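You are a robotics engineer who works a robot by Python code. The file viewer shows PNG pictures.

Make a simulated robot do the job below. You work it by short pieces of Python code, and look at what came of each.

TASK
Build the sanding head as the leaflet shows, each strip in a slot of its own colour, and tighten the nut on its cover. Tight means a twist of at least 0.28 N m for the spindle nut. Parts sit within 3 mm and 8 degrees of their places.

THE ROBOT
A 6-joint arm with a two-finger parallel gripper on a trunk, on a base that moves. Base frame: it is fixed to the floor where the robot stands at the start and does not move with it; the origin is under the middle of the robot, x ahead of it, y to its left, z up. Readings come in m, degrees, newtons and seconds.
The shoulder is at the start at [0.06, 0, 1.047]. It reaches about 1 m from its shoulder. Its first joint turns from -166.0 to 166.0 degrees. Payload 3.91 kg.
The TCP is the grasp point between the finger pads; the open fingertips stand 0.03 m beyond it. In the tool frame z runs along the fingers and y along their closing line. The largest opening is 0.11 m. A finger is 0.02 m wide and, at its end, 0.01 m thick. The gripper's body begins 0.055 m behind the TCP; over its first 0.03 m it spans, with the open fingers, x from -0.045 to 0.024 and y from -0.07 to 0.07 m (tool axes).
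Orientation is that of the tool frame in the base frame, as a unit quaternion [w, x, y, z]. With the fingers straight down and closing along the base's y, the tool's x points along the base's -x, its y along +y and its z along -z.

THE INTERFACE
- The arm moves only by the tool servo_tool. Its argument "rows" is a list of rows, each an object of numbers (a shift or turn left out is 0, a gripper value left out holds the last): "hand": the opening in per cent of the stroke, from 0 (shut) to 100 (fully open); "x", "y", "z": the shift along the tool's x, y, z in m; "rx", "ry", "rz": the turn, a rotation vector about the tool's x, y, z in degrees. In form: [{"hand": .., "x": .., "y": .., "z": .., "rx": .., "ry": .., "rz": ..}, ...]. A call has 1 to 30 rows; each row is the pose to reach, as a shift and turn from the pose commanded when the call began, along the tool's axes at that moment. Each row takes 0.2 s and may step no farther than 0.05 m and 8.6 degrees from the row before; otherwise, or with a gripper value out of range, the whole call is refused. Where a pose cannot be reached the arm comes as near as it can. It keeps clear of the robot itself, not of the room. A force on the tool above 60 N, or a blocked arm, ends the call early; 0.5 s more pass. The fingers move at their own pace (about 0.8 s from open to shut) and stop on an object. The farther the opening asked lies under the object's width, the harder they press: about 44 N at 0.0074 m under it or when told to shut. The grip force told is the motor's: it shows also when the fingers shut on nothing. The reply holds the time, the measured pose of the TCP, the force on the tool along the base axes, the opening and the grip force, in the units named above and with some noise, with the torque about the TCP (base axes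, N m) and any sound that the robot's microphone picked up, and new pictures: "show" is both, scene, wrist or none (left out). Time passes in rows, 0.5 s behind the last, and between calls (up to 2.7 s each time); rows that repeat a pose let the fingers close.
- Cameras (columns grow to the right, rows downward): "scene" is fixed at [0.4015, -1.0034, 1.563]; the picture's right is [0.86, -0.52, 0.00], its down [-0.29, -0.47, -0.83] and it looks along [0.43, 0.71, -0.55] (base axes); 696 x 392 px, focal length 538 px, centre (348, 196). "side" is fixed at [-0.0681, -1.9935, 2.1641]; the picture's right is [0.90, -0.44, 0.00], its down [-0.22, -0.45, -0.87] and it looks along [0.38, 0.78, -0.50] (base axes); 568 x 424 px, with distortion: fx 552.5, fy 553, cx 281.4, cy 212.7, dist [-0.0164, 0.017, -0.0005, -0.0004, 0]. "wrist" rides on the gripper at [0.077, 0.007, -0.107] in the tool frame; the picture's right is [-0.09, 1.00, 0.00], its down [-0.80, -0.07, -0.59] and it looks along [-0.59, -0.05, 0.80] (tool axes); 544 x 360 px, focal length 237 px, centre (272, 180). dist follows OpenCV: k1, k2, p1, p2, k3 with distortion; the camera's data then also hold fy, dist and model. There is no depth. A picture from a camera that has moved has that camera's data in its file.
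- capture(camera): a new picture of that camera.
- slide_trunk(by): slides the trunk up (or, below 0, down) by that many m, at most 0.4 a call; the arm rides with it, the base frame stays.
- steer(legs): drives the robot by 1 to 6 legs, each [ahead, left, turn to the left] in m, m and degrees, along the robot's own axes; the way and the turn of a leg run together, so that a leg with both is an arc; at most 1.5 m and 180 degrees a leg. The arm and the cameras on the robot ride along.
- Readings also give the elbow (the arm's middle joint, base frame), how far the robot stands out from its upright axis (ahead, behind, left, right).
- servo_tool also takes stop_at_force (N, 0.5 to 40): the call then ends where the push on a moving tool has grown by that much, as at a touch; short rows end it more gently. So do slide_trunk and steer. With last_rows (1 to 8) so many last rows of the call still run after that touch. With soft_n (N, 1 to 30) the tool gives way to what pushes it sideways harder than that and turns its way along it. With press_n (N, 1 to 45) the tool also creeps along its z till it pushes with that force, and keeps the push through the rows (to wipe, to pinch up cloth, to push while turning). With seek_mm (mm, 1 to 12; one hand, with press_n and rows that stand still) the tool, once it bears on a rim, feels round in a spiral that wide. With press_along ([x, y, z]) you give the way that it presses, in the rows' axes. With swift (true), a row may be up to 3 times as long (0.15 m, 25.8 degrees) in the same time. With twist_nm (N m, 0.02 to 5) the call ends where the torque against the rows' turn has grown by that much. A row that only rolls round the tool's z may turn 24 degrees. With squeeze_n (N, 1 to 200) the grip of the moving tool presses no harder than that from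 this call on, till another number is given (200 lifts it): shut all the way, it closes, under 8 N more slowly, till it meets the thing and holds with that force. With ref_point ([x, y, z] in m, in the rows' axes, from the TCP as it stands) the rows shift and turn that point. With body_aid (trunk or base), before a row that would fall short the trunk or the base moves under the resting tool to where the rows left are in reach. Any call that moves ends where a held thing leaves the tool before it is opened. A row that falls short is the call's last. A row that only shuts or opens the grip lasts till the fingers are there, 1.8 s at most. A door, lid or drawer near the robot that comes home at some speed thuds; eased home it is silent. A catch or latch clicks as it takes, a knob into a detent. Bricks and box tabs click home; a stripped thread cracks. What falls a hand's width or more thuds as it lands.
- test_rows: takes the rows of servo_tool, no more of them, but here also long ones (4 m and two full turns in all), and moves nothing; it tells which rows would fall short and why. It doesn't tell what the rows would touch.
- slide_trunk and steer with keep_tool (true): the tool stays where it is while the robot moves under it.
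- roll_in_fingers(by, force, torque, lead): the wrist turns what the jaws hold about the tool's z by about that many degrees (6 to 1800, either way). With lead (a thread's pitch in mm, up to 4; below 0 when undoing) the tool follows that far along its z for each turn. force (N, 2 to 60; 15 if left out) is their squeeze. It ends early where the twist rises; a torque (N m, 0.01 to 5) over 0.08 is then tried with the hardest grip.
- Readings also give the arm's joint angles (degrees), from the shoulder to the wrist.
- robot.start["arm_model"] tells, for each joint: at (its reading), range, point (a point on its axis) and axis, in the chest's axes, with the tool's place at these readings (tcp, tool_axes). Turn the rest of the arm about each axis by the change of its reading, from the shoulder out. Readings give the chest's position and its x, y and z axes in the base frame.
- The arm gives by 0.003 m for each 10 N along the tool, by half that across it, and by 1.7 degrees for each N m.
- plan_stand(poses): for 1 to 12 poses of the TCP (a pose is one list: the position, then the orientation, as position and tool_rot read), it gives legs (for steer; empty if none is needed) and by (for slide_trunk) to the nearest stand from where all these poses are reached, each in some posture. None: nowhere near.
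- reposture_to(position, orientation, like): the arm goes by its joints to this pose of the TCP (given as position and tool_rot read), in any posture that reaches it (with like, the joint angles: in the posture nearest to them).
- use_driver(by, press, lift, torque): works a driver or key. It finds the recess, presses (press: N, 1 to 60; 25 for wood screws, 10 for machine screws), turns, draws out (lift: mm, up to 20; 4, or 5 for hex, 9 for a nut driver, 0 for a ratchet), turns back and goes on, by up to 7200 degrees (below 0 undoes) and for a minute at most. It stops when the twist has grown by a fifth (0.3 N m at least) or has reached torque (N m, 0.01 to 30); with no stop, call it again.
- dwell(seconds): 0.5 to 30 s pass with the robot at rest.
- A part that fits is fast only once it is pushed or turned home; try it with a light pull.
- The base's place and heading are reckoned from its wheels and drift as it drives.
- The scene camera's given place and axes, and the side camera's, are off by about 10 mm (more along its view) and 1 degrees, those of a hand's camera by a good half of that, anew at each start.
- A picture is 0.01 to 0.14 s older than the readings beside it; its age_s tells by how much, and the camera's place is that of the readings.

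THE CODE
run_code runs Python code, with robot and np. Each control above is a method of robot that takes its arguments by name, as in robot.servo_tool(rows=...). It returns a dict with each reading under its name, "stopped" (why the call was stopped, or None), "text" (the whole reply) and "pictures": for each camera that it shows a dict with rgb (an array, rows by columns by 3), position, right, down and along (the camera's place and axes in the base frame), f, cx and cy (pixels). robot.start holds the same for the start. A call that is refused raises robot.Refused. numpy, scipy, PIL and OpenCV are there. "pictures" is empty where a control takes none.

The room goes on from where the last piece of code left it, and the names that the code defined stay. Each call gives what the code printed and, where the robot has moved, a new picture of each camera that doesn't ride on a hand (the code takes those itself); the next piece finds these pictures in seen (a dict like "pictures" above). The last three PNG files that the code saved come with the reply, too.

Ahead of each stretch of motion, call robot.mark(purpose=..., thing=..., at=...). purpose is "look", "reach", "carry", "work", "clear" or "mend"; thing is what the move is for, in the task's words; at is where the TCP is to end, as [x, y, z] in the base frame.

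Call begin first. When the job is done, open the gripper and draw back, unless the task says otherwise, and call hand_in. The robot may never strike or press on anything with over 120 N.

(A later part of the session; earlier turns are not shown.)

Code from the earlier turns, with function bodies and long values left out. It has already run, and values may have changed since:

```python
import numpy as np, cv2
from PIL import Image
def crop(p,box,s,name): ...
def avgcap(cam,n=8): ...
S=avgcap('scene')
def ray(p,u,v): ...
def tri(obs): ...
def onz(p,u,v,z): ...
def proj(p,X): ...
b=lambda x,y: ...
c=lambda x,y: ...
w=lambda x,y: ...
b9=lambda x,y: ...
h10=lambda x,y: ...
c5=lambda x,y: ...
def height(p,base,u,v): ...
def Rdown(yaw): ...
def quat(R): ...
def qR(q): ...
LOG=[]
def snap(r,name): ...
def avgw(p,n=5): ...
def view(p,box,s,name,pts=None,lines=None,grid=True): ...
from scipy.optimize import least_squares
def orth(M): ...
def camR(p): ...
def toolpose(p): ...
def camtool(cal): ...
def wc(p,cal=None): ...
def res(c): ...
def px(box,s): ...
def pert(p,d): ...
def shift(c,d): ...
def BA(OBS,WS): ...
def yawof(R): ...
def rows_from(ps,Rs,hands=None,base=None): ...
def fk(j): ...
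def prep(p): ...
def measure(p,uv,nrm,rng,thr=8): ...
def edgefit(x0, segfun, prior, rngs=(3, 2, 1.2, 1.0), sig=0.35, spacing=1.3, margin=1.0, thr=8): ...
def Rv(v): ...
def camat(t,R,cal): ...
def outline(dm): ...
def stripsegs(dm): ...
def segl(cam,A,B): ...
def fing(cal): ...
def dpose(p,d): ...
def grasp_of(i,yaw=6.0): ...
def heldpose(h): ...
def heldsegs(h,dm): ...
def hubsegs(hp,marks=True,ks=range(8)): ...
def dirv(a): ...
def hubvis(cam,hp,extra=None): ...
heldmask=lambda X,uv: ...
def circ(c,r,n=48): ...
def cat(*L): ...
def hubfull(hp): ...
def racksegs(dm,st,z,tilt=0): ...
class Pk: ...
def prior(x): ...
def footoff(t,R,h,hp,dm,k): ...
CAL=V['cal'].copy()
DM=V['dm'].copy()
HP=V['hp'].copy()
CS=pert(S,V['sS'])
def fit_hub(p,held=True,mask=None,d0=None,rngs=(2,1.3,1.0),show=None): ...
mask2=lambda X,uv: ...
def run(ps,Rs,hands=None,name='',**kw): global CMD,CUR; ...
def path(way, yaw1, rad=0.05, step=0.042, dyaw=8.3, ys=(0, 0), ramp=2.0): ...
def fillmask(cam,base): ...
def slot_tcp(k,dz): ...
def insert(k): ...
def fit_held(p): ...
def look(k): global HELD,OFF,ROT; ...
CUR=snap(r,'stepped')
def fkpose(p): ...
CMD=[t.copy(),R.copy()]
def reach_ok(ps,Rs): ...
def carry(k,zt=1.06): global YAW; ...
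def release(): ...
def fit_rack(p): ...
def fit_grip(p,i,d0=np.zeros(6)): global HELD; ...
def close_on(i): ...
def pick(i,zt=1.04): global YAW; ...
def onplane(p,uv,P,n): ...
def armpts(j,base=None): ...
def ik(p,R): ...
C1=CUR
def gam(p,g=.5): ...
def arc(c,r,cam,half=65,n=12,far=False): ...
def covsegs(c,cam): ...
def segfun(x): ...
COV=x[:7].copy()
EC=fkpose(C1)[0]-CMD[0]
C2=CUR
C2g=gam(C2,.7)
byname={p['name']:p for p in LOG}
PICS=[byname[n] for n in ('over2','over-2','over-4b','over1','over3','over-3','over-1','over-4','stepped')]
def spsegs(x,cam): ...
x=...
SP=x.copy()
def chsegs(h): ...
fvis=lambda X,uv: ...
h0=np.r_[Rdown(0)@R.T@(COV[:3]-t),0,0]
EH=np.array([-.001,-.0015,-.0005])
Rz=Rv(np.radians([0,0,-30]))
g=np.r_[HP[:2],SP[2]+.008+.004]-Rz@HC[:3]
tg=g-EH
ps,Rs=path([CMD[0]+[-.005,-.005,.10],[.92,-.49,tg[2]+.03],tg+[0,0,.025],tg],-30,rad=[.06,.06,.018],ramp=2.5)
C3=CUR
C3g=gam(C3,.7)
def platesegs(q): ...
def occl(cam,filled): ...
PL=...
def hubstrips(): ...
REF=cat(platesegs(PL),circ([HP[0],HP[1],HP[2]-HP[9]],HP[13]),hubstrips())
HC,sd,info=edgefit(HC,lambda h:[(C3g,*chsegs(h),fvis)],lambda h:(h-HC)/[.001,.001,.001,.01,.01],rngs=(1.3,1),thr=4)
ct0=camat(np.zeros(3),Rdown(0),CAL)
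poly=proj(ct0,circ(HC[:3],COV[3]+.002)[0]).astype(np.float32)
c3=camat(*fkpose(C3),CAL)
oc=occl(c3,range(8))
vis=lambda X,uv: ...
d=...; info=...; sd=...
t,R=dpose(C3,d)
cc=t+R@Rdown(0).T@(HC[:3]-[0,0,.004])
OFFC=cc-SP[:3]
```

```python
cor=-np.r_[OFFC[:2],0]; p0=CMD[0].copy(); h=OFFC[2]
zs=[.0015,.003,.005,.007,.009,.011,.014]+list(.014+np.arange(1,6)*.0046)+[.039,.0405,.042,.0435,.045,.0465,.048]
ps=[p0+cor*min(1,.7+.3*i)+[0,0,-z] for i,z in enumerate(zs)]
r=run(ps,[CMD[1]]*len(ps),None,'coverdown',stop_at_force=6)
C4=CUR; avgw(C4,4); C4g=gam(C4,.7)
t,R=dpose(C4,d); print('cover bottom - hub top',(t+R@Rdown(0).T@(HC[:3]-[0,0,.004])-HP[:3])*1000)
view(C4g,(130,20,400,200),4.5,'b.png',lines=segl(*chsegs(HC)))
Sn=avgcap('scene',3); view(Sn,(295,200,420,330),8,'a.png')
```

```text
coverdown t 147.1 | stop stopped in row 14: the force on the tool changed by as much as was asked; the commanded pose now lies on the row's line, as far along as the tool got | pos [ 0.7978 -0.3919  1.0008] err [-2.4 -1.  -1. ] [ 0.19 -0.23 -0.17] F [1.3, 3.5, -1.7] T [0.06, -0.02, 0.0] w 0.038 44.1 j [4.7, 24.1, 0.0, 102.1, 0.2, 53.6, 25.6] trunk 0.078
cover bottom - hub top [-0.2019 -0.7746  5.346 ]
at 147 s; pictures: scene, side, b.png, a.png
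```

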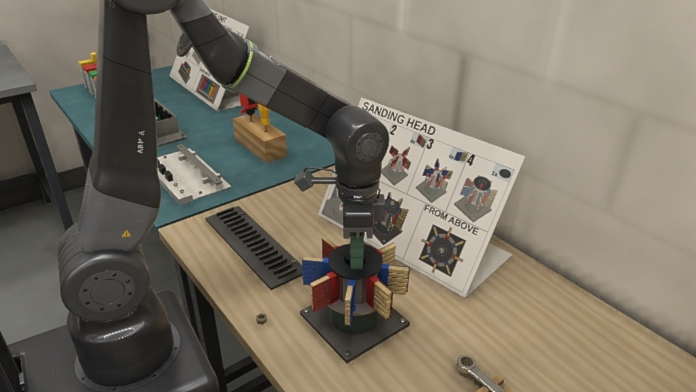

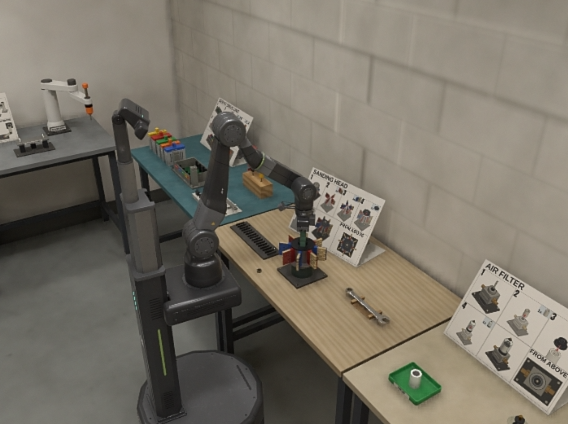

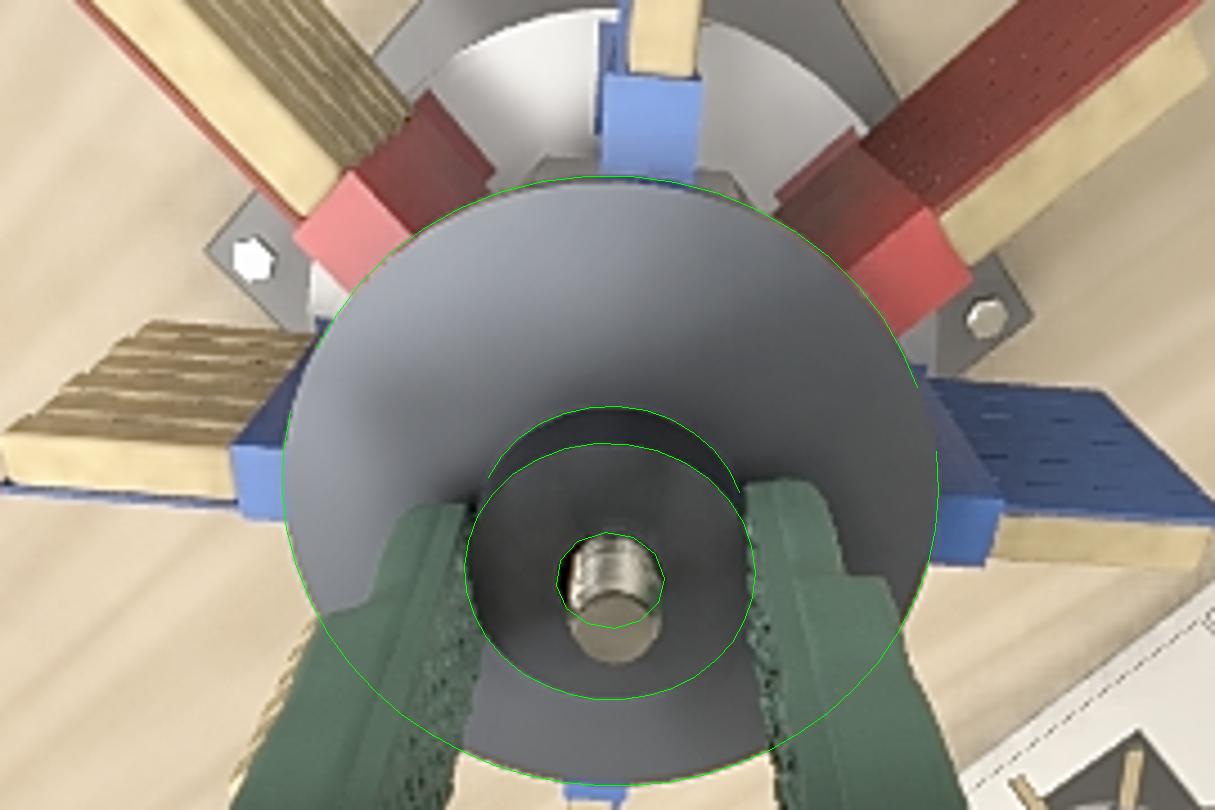

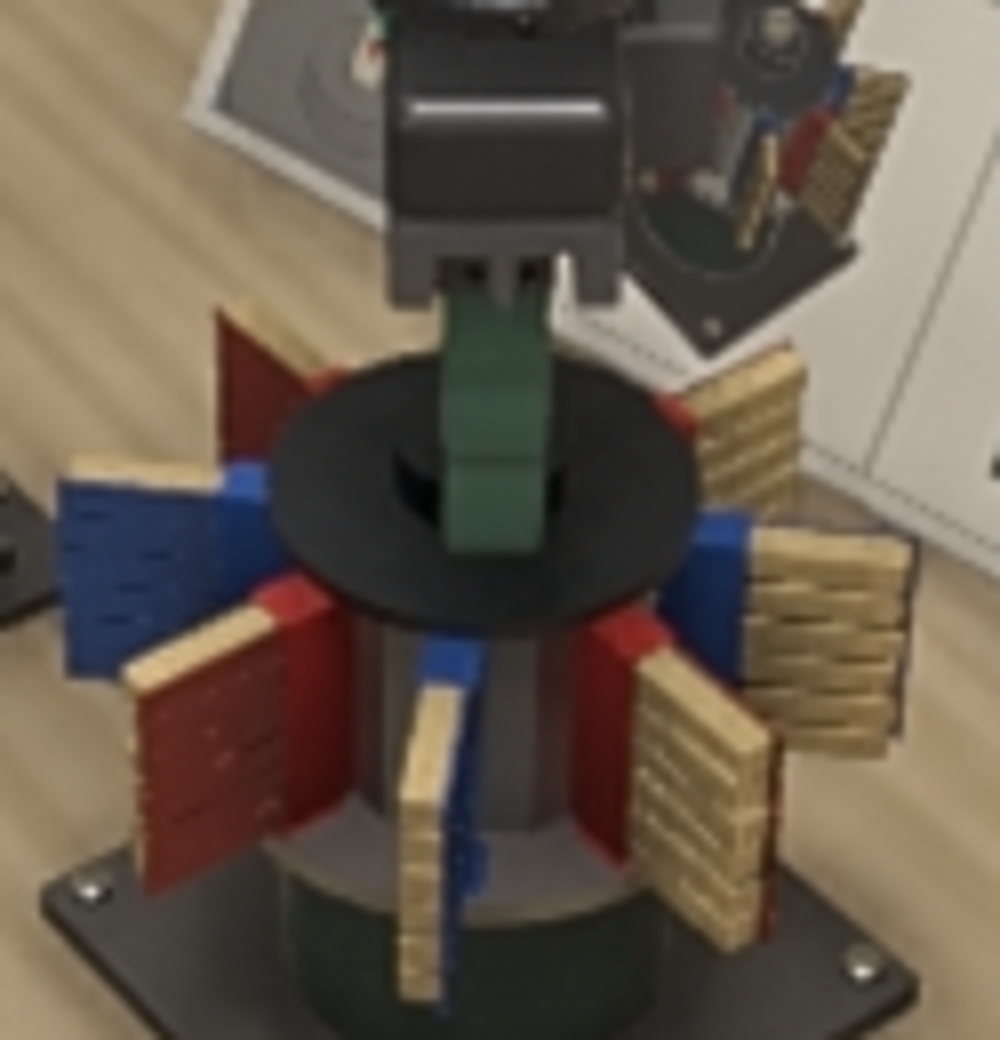

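```python
cor=np.array([.0003,.0008,0]); p0=CMD[0].copy()
zs=[.001,.0025,.004,.0052,.0064,.0076,.0088,.010]
ps=[p0+cor+[0,0,-z] for z in zs]
r=run(ps,[CMD[1]]*len(ps),None,'coverdown2',stop_at_force=7)
C5=CUR; avgw(C5,4); C5g=gam(C5,.7)
c5_=camat(*fkpose(C5),CAL); oc=occl(c5_,range(8))
d,sd,info=edgefit(d,lambda d:[(C5,camat(*dpose(C5,d),CAL),*REF,vis)],lambda d:d/[.002,.002,.0006,.0015,.0015,.003],rngs=(2.5,1.5,1)); print(info['n'],info['mad'],d*1000)
t,R=dpose(C5,d); print('cover bottom - hub top',(t+R@Rdown(0).T@(HC[:3]-[0,0,.004])-HP[:3])*1000)
view(C5g,(130,20,400,200),4.5,'b.png',lines=segl(*chsegs(HC)))
# the nut, from pictures taken on the way
NP=[byname[n] for n in ('over-4','stepped','over-4b','in-4')]
n0=np.array([.649,-.3025,.831]); im=Image.new('RGB',(1440,720))
for i,p in enumerate(NP):
    cam=camat(*p['pose'],CAL); u=proj(cam,n0)[0].astype(int); im.paste(view(p,(u[0]-15,u[1]-15,u[0]+15,u[1]+15),12,None),(360*i,0))
u=proj(CS,n0)[0].astype(int); im.paste(view(S,(u[0]-15,u[1]-15,u[0]+15,u[1]+15),12,None),(0,360))
im.save('a.png')
```

```text
coverdown2 t 148.8 | stop stopped in row 6: the force on the tool changed by as much as was asked; the commanded pose now lies on the row's line, as far along as the tool got | pos [ 0.7985 -0.3909  0.9977] err [-2.  -0.8 -1. ] [ 0.12 -0.12 -0.11] F [0.6, 0.6, -0.9] T [0.01, 0.02, -0.01] w 0.038 43.8 j [4.5, 24.5, 0.0, 102.2, 0.1, 53.2, 25.8] trunk 0.078
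281 0.19605700366944603 [ 0.0985  0.7485  0.6242  1.2665  1.4144 -0.8137]
cover bottom - hub top [0.0082 0.0129 2.6419]
at 149 s; pictures: scene, side, b.png, a.png
```

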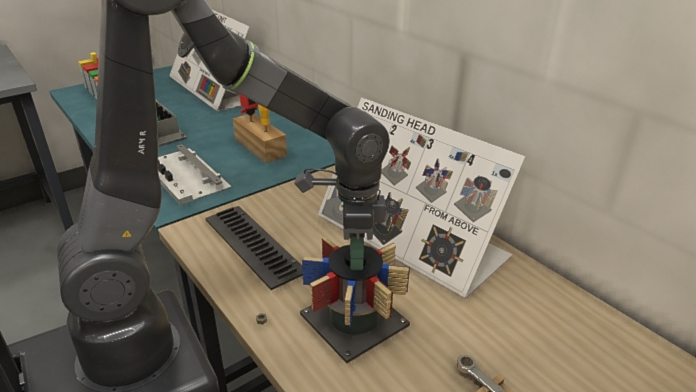

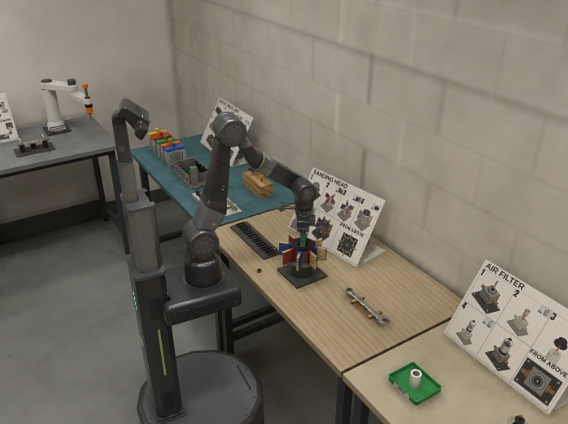

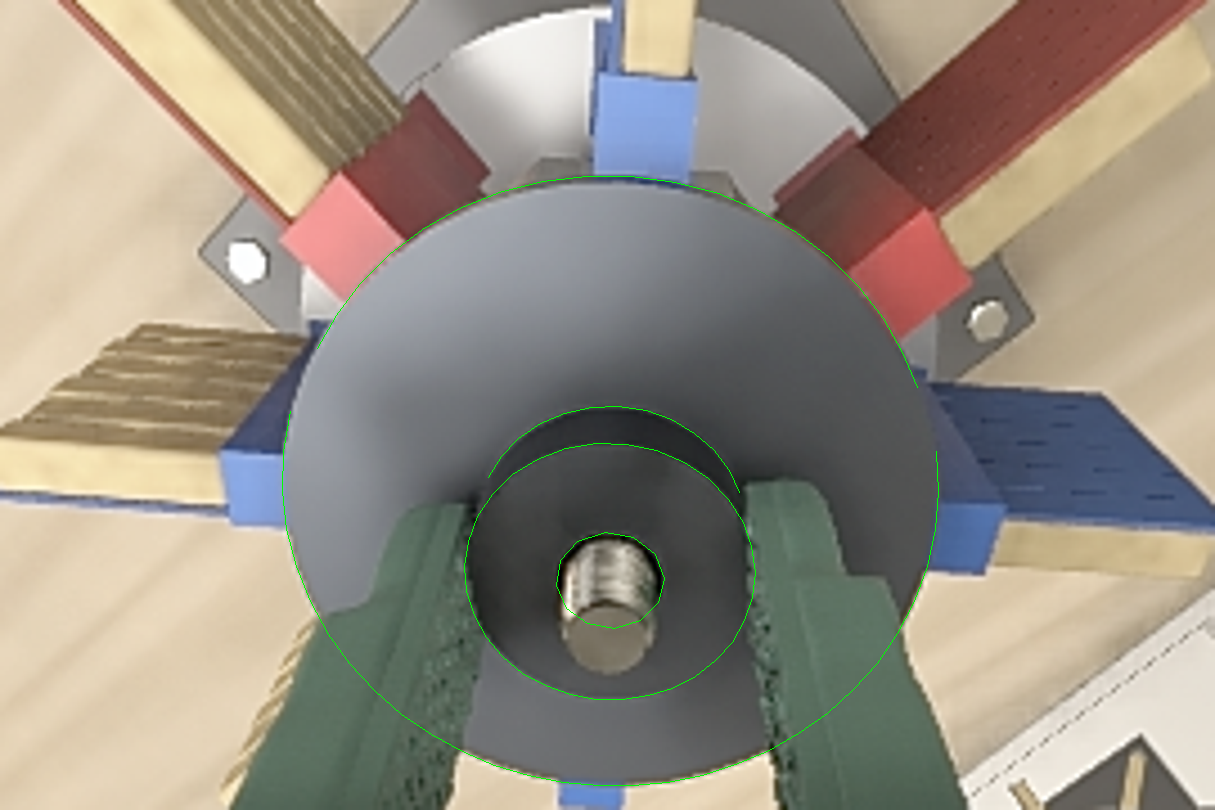

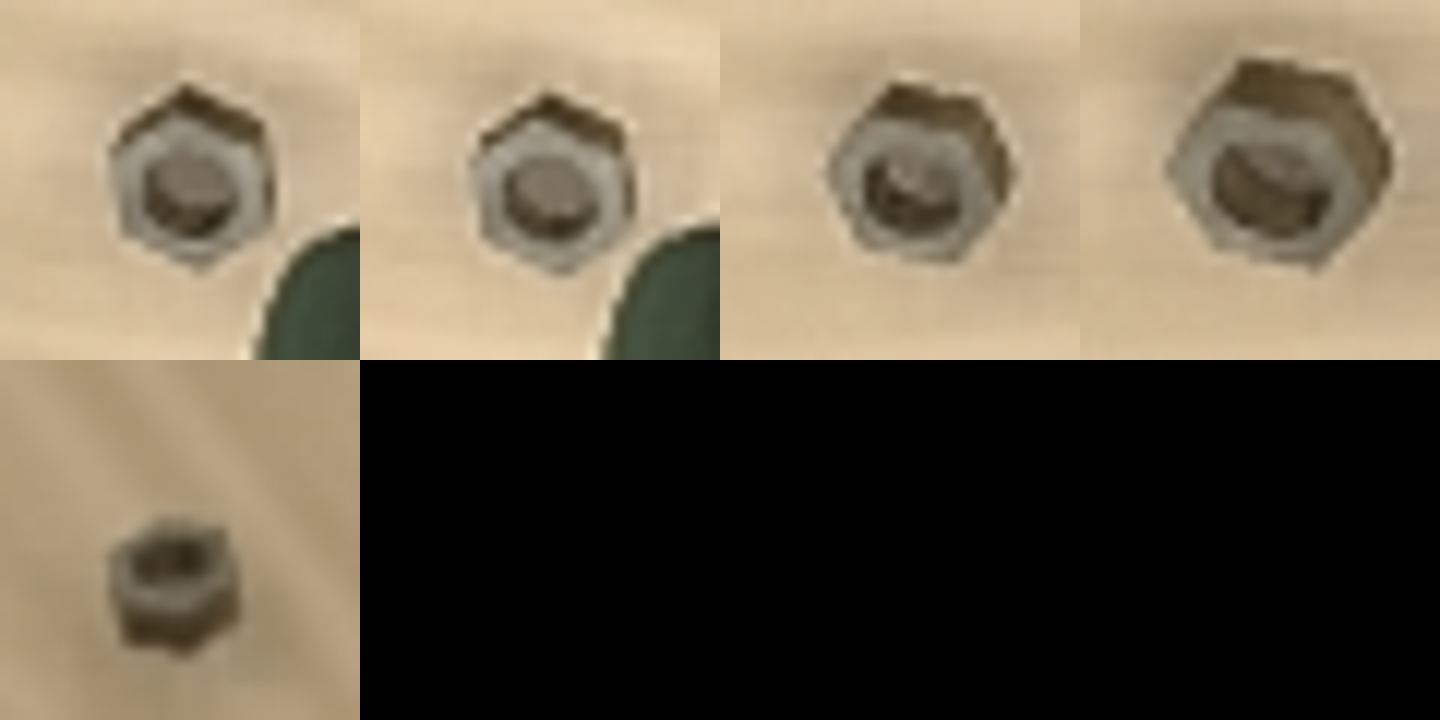

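```python
def nutsegs(n,cam):
    # n: x,y,ztop,angle of a corner,across flats,height,hole radius
    a=n[3]+np.arange(6)*np.pi/3; r=n[4]/3**.5; T=np.c_[n[0]+r*np.cos(a),n[1]+r*np.sin(a),np.full(6,n[2])]; Bt=T-[0,0,n[5]]
    return cat((T,np.roll(T,-1,0)),(Bt,np.roll(Bt,-1,0)),circ(n[:3],n[6],10))
def nutvis(n,cam,extra=None):
    def v(X,uv):
        q=X[:,:2]-n[:2]; a=np.floor((np.arctan2(q[:,1],q[:,0])-n[3])/(np.pi/3))*np.pi/3+n[3]+np.pi/6
        w=np.array(cam['position'])[:2]-X[:,:2]; w/=np.linalg.norm(w,axis=1)[:,None]
        ok=(X[:,2]>n[2]-.001)|(np.cos(a)*w[:,0]+np.sin(a)*w[:,1]>.3)
        return ok if extra is None else ok&extra(X,uv)
    return v
cams=[(p,camat(*p['pose'],CAL)) for p in NP[:3]]+[(NP[3],camat(*dpose(NP[3],np.zeros(6)),CAL)),(S,CS)]
cams[3]=(NP[3],camat(*NP[3]['pose'],CAL))
cen=[(187,193),(191,197),(192,193),(190,190),(170,198)]; obs=[]
for (p,cam),q in zip(cams,cen):
    u=proj(cam,n0)[0].astype(int); obs.append((cam,*px(u-15,12)(*q)))
Xn,er_=tri(obs); print(Xn,np.array(er_)*1000)
def wob(cam,w):
    c=pert(cam,np.r_[0,0,0,w,0]); c['cx']+=.5; c['cy']+=.5; return c
w0_=np.concatenate([least_squares(lambda w:proj(wob(o[0],w),Xn)[0]-o[1:],[0,0]).x for o in obs])
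def segfun(x): 
    out=[]
    for i,(p,cam) in enumerate(cams):
        c=wob(cam,x[7+2*i:9+2*i]); out.append((p,c,*nutsegs(x,c),nutvis(x,c)))
    return out
x,sd,info=edgefit(np.r_[Xn,np.radians(20),.019,.010,.0058,w0_],segfun,lambda x:x[7:]/.002,rngs=(1.3,1,.8),margin=.7); print(info['n'],info['mad'],x[:7]*1000,np.degrees(x[3]),sd[:7]*1000); NUT=x[:7].copy()
im=Image.new('RGB',(1440,720))
for i,(p,cam,A,B,_) in enumerate(segfun(x)):
    u=proj(cam,Xn)[0].astype(int); im.paste(view(p,(u[0]-15,u[1]-15,u[0]+15,u[1]+15),12,None,lines=segl(cam,A,B)),(360*(i%4),360*(i//4)))
im.save('a.png')
for y in (-40,20,80):
    q,c_=ik(np.r_[NUT[:2],.853],Rdown(y)); print(np.round(q,1),c_)
```

```text
[ 0.6469 -0.3016  0.8281] [0.1477 0.4534 0.2896 0.8464 1.0309]
255 0.13989584986762488 [ 646.6775 -301.704   827.2917  320.9116   18.9563    9.1343    6.2316] 18.38688276006996 [ 0.8959  0.4928  1.553  15.6084  0.1363  0.2223  0.0881]
[-14.8  36.5   0.  134.2  -0.3   9.3  55.3] 4.562670189917685e-28
[-14.8  36.5   0.  134.2  -0.3   9.3  -4.7] 7.348948131835884e-28
[-14.8  36.5   0.  134.2  -0.3   9.3 -64.7] 1.829160250240793e-29
at 149 s; pictures: a.png
```

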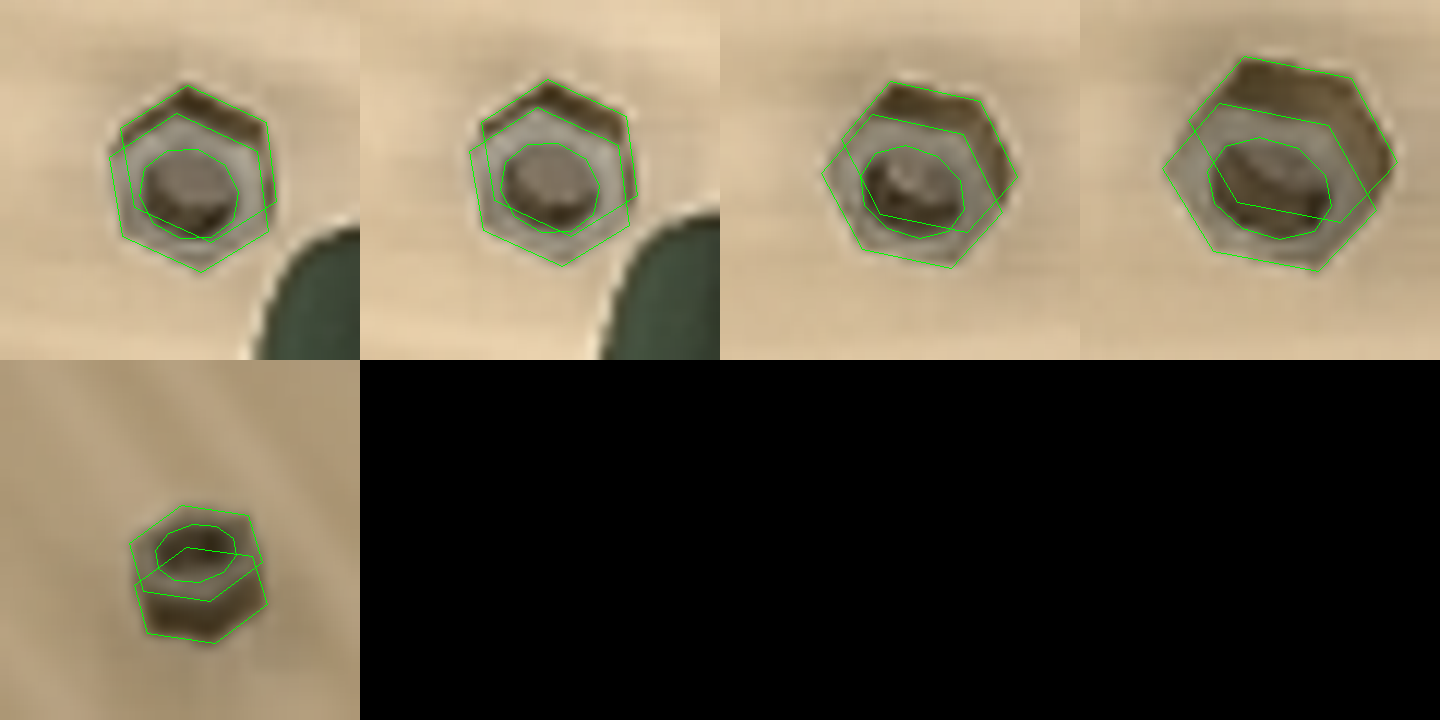

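```python
robot.mark(purpose='clear',thing='cover',at=(CMD[0]+[0,0,.04]).tolist())
r=run([CMD[0]],[CMD[1]],[45],'opencover'); assert r['gripper_width']>.046
C6=CUR; avgw(C6,4); C6g=gam(C6,.7)
h2,sd,info=edgefit(HC,lambda h:[(C6g,*chsegs(h),None)],lambda h:(h-HC)/[.002,.002,.003,.01,.01],rngs=(2,1.3,1),thr=4); print('cover moved on release',(h2-HC)*1000)
view(C6g,(220,100,310,190),10,'c.png',lines=segl(*chsegs(HC)))
EN=np.array([-.002,-.0015,-.0005])
tg=np.r_[NUT[:2],.885]-EN
ps,Rs=path([np.r_[CMD[0][:2],1.045],np.r_[tg[:2],1.02],tg],-41.6,rad=[.02,.06],ys=(.04,.08),ramp=2.5,step=.036)
reach_ok(ps,Rs); print(np.array(ps))
robot.mark(purpose='reach',thing='spindle nut',at=[float(NUT[0]),float(NUT[1]),.852])
r=run(ps,Rs,[None]*4+[32]*(len(ps)-4),'prenut'); YAW=-41.6
N1=CUR; avgw(N1,4); cam=camat(*fkpose(N1),CAL)
view(N1,(215,70,315,170),9,'b.png',lines=segl(cam,*nutsegs(NUT,cam)))
Image.fromarray(N1['rgb']).resize((1088,720),Image.BICUBIC).save('a.png')
```

```text
opencover t 149.3 | stop None | pos [ 0.7984 -0.3906  0.9969] err [-2.1 -0.5 -1.8] [ 0.21 -0.03 -0.17] F [0.0, -0.3, 1.1] T [0.02, -0.03, 0.01] w 0.0489 0.1 j [4.5, 24.6, 0.0, 102.2, 0.2, 53.2, 25.8] trunk 0.078
{'mean force': [-0.13, 0.11, -0.03]}
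cover moved on release [ 0.1136 -0.0659  0.2678  3.5137  0.8316]
[[ 0.8005 -0.3901  1.0057]
 [ 0.8005 -0.3901  1.0266]
 [ 0.7805 -0.3782  1.0417]
 [ 0.7508 -0.3607  1.0368]
 [ 0.7211 -0.3431  1.0319]
 [ 0.6915 -0.3256  1.0266]
 [ 0.665  -0.3099  1.0112]
 [ 0.6506 -0.3013  0.9813]
 [ 0.6487 -0.3002  0.9465]
 [ 0.6487 -0.3002  0.9134]
 [ 0.6487 -0.3002  0.8925]
 [ 0.6487 -0.3002  0.8855]]
prenut t 152.8 | stop None | pos [ 0.6481 -0.302   0.8832] err [-0.6 -1.8 -2.3] [-0.07 -0.05 -0.16] F [-0.5, -0.3, 0.0] T [-0.03, -0.01, 0.01] w 0.0349 0.1 j [-14.7, 29.0, 0.0, 133.4, -0.4, 17.6, 57.1] trunk 0.078
at 153 s; pictures: scene, side, c.png, b.png, a.png
```

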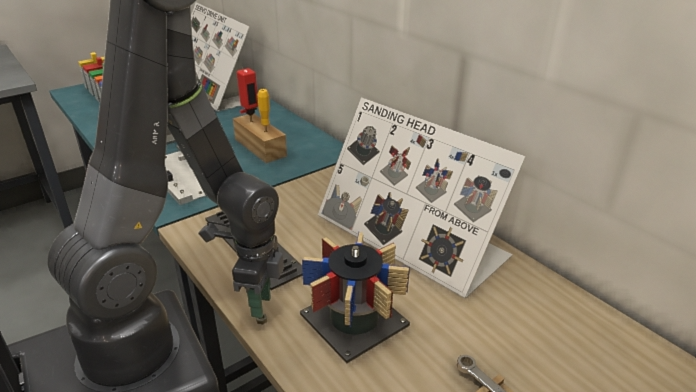

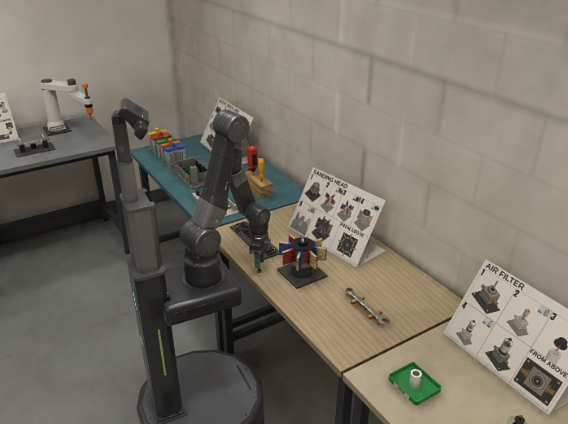

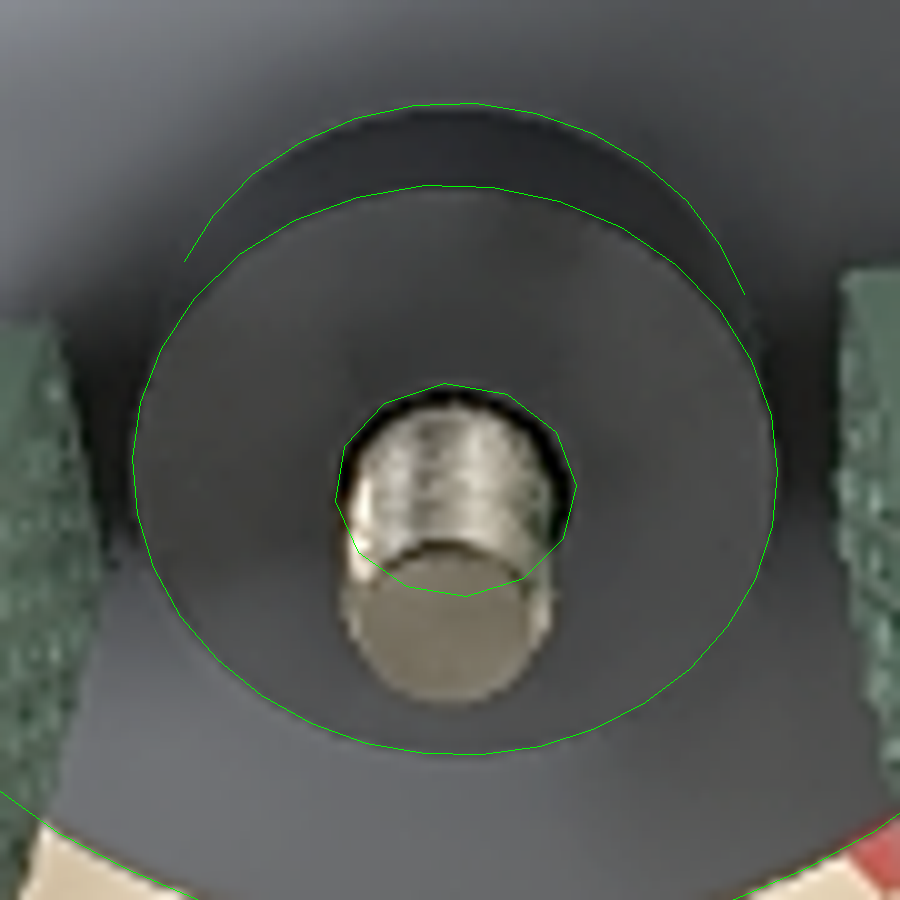

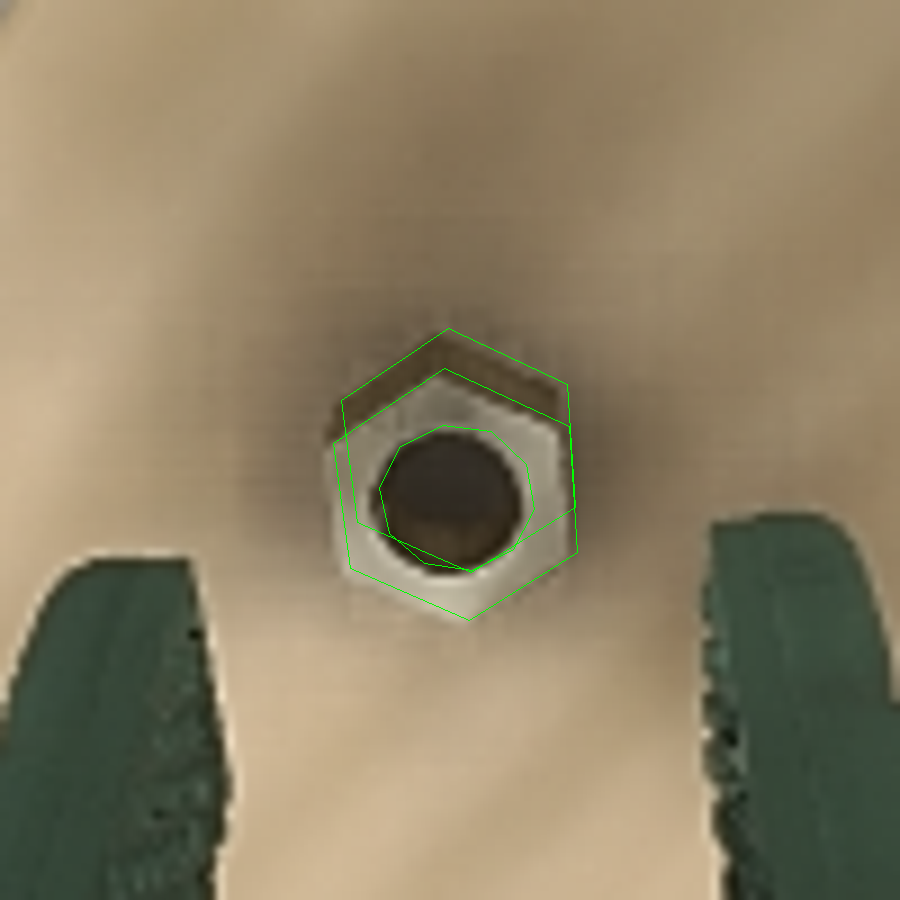

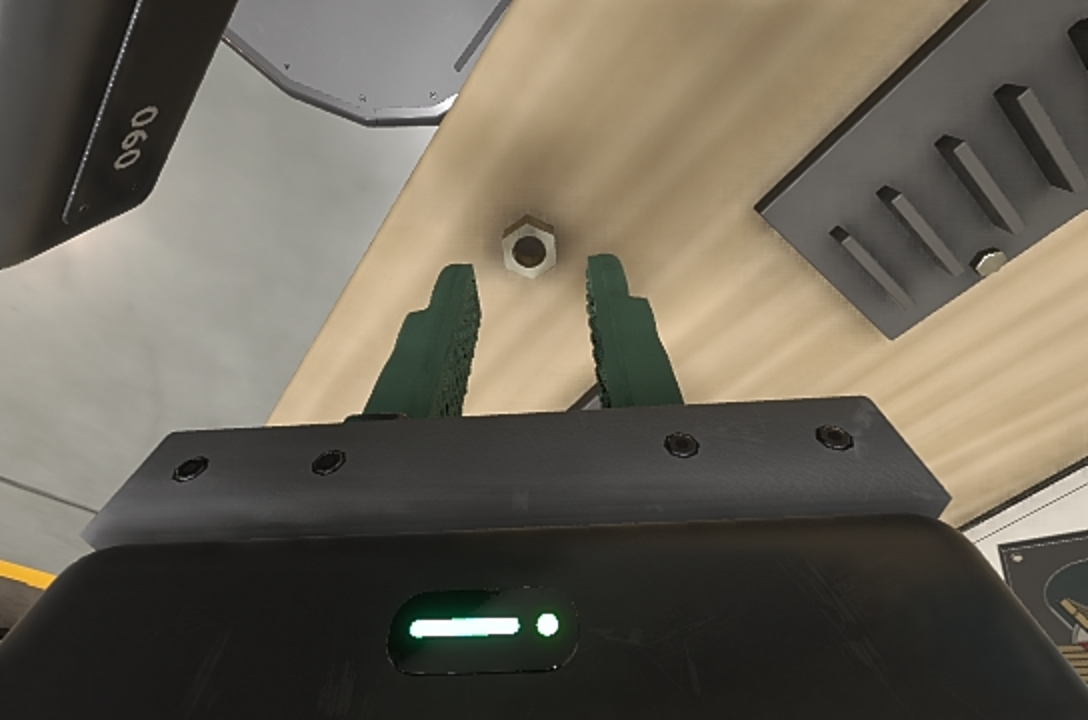

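```python
cams=cams[:5]+[(N1,camat(*fkpose(N1),CAL))]
x0=np.r_[x,0,0]; x0[2]+=.001
x,sd,info=edgefit(x0,segfun,lambda x:np.r_[x[7:17]/.003,x[17:]/.0002],rngs=(2,1.3,1,.8),margin=.7); print(info['n'],info['mad'],x[:7]*1000,np.degrees(x[3]),sd[:7]*1000,x[7:]*1000); NUT=x[:7].copy()
view(N1,(215,70,315,170),9,'a.png',lines=segl(*segfun(x)[5][1:4]))
assert abs(NUT[2]-NUT[5]-.8197)<.0015
g=np.r_[NUT[:2],.8515]; EN=fkpose(N1)[0]-CMD[0]; tg=g-EN; yaw=np.degrees(NUT[3])-60; print(g,yaw)
ps,Rs=path([tg+[0,0,.018],tg],yaw,rad=.008,step=.012,ys=(0,.012))
r=run(ps,Rs,None,'atnut'); YAW=yaw
N2=CUR; avgw(N2,3); cam=camat(*fkpose(N2),CAL)
view(N2,(215,90,315,190),9,'b.png',lines=segl(cam,*nutsegs(NUT,cam)))
```

```text
373 0.14458144596197503 [ 646.2964 -302.4768  827.7266  329.1942   18.9419    9.1687    6.2341] 18.861437045464704 [0.1464 0.1787 0.5138 8.7215 0.0744 0.1647 0.0465] [-0.6921  1.0381 -0.6477  1.1094 -0.6837  1.8749 -4.3055  3.0654 -0.4939
  0.3177  0.0032  0.0213]
[ 0.6463 -0.3025  0.8515] -41.138562954535296
atnut t 154.2 | stop None | pos [ 0.646  -0.3022  0.8517] err [-0.9 -1.5 -2.1] [-0.07 -0.05 -0.22] F [0.6, 0.5, -0.4] T [0.04, 0.01, -0.04] w 0.0349 0.0 j [-14.8, 36.9, 0.0, 134.4, -0.8, 8.7, 57.2] trunk 0.078
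at 154 s; pictures: scene, side, a.png, b.png
```

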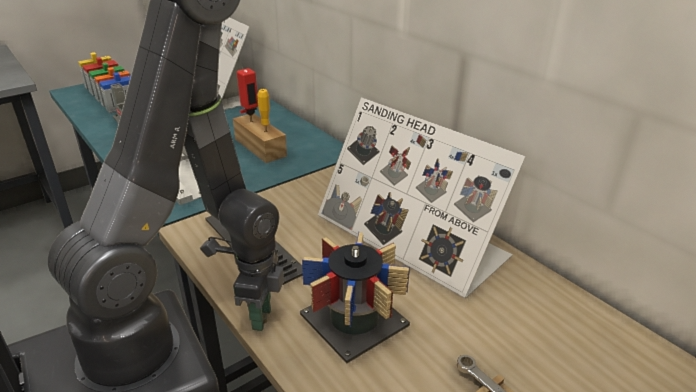

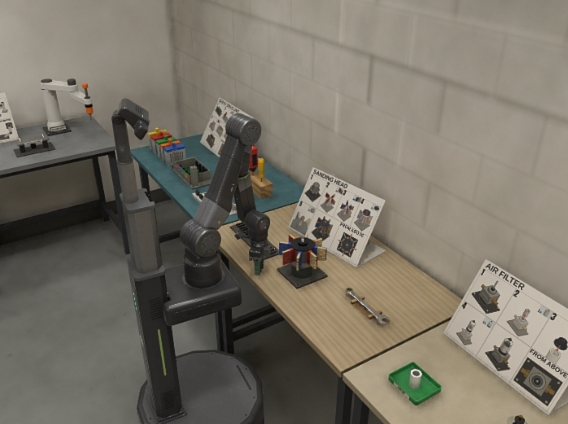

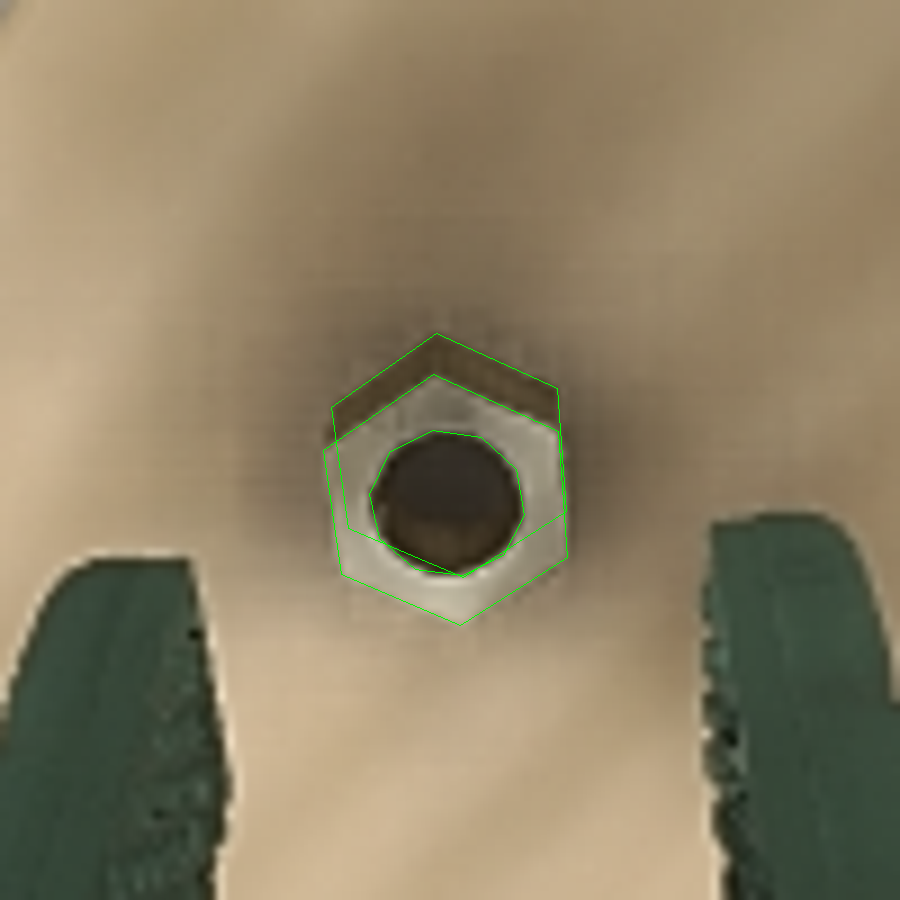

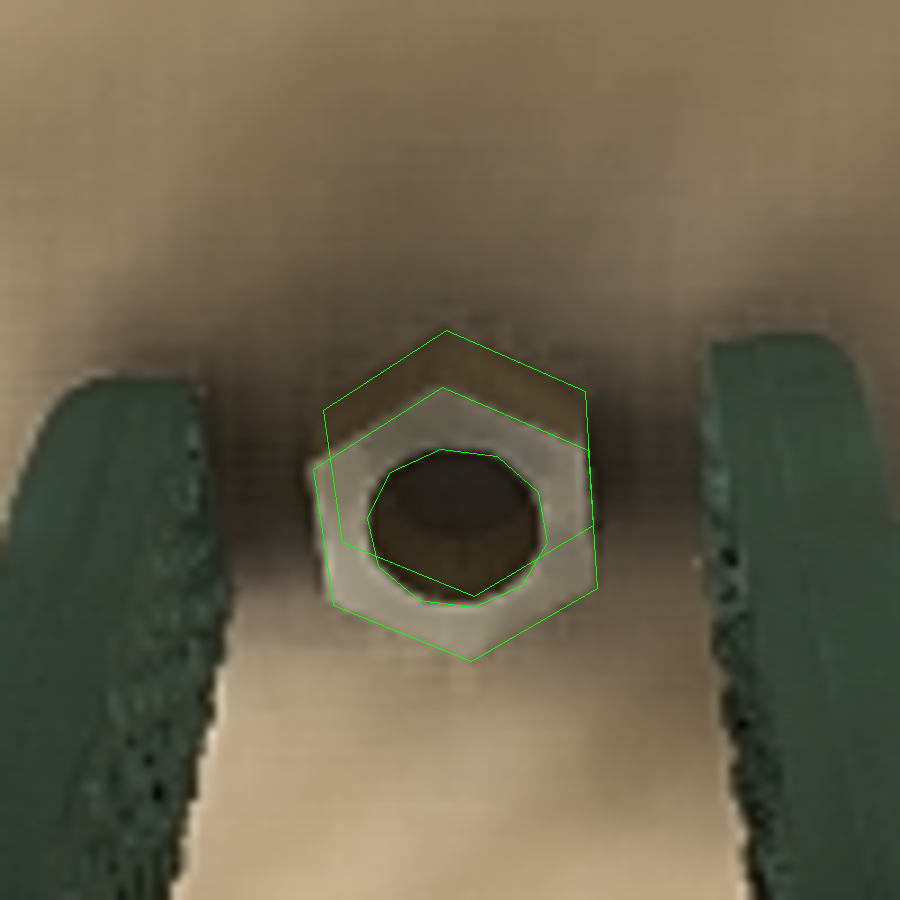

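```python
p=CMD[0]+[0,0,-.0009]
r=run([p,p],[CMD[1]]*2,[0,0],'gripnut'); assert .015<r['gripper_width']<.02 and r['grip_force']>35
N3=CUR; avgw(N3,4)
def fit_nut_hand(p,h0,zsig=.0004,rngs=(2,1.3,1,.8),show=None):
    f=lambda h:np.r_[h,NUT[4:]]
    ex=lambda X,uv:np.abs(X[:,1])<.008 if p['r']['gripper_width']<.023 else np.ones(len(X),bool)
    h,sd,info=edgefit(h0,lambda h:[(p,ct0,*nutsegs(f(h),ct0),nutvis(f(h),ct0,ex))],lambda h:(h-h0)/[.003,.003,zsig,.1],rngs=rngs,margin=.7,thr=5)
    print('nut in hand',info['n'],round(info['mad'],3),h[:3]*1000,np.degrees(h[3]),sd[:3]*1000)
    if show: view(p,(215,90,315,190),9,show,lines=segl(ct0,*nutsegs(f(h),ct0)))
    return h
t,R=fkpose(N3); HN=fit_nut_hand(N3,np.r_[Rdown(0)@R.T@(NUT[:3]-t),0],show='a.png')
yaw=96.; Rz=Rv(np.radians([0,0,yaw])); EH=np.array([-.0013,-.0015,-.0007])
g=np.r_[HP[:2],SP[2]+.010+NUT[5]]-Rz@HN[:3]; tg=g-EH; print(g)
ps,Rs=path([np.r_[CMD[0][:2],1.06],np.r_[tg[:2],1.062],tg],yaw,rad=[.07,.018],ys=(.105,.012),ramp=2.5)
reach_ok(ps,Rs); print(np.c_[ps,[yawof(R) for R in Rs]])
robot.mark(purpose='carry',thing='spindle nut',at=(g-[0,0,.011]).tolist())
r=run(ps,Rs,None,'nutover'); YAW=yaw
N4=CUR; avgw(N4,4); HN=fit_nut_hand(N4,HN,.0002,rngs=(1,.8),show='c.png')
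view(N4,(130,0,400,190),4.5,'b.png',lines=segl(camat(*fkpose(N4),CAL),*cat(REF,circ(SP[:3],SP[3],16))))
```

```text
gripnut t 155.2 | stop None | pos [ 0.6459 -0.3013  0.8513] err [-1.  -0.7 -1.6] [-0.05 -0.05 -0.11] F [0.3, -0.6, 1.2] T [0.0, -0.01, -0.01] w 0.0178 43.9 j [-15.0, 37.0, 0.0, 134.4, -0.7, 8.6, 57.2] trunk 0.078
nut in hand 94 0.231 [  0.4411  -0.054  -23.2105] -0.005259187308455117 [0.1614 0.0522 0.3013]
[ 0.7977 -0.3901  1.034 ]
[[  0.6469  -0.3006   0.8609 -41.1386]
 [  0.6469  -0.3006   0.8851 -41.1386]
 [  0.6469  -0.3006   0.9234 -41.1386]
 [  0.6469  -0.3006   0.9636 -40.8183]
 [  0.6469  -0.3006   0.9864 -33.332 ]
 [  0.6472  -0.3008   0.9998 -25.3943]
 [  0.6489  -0.3018   1.0129 -17.4556]
 [  0.6523  -0.3038   1.0255  -9.5169]
 [  0.6579  -0.307    1.037   -1.5782]
 [  0.6658  -0.3116   1.0465   6.3605]
 [  0.6756  -0.3172   1.0535  14.2992]
 [  0.6864  -0.3235   1.0579  22.2378]
 [  0.6977  -0.33     1.0601  30.1765]
 [  0.7091  -0.3366   1.0608  38.1152]
 [  0.7206  -0.3433   1.061   46.0539]
 [  0.7321  -0.3499   1.0611  53.9926]
 [  0.7436  -0.3565   1.0613  61.9313]
 [  0.755   -0.3632   1.0614  69.8699]
 [  0.7665  -0.3698   1.0616  77.8086]
 [  0.778   -0.3764   1.0617  85.7473]
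 [  0.7915  -0.3842   1.0602  93.2436]
 [  0.799   -0.3886   1.0427  96.    ]
 [  0.799   -0.3886   1.0347  96.    ]]
nutover t 160.2 | stop None | pos [ 0.7986 -0.3905  1.0322] err [-0.4 -2.  -2.5] [ 0.21 -0.23 -0.15] F [0.1, -0.1, -0.3] T [0.0, 0.0, 0.0] w 0.0178 43.8 j [4.5, 21.1, 0.0, 99.8, 0.2, 58.9, -100.2] trunk 0.078
nut in hand 103 0.147 [  0.4412  -0.0054 -23.1383] 0.20982563658061637 [0.0977 0.0444 0.1778]
at 160 s; pictures: scene, side, a.png, c.png, b.png
```

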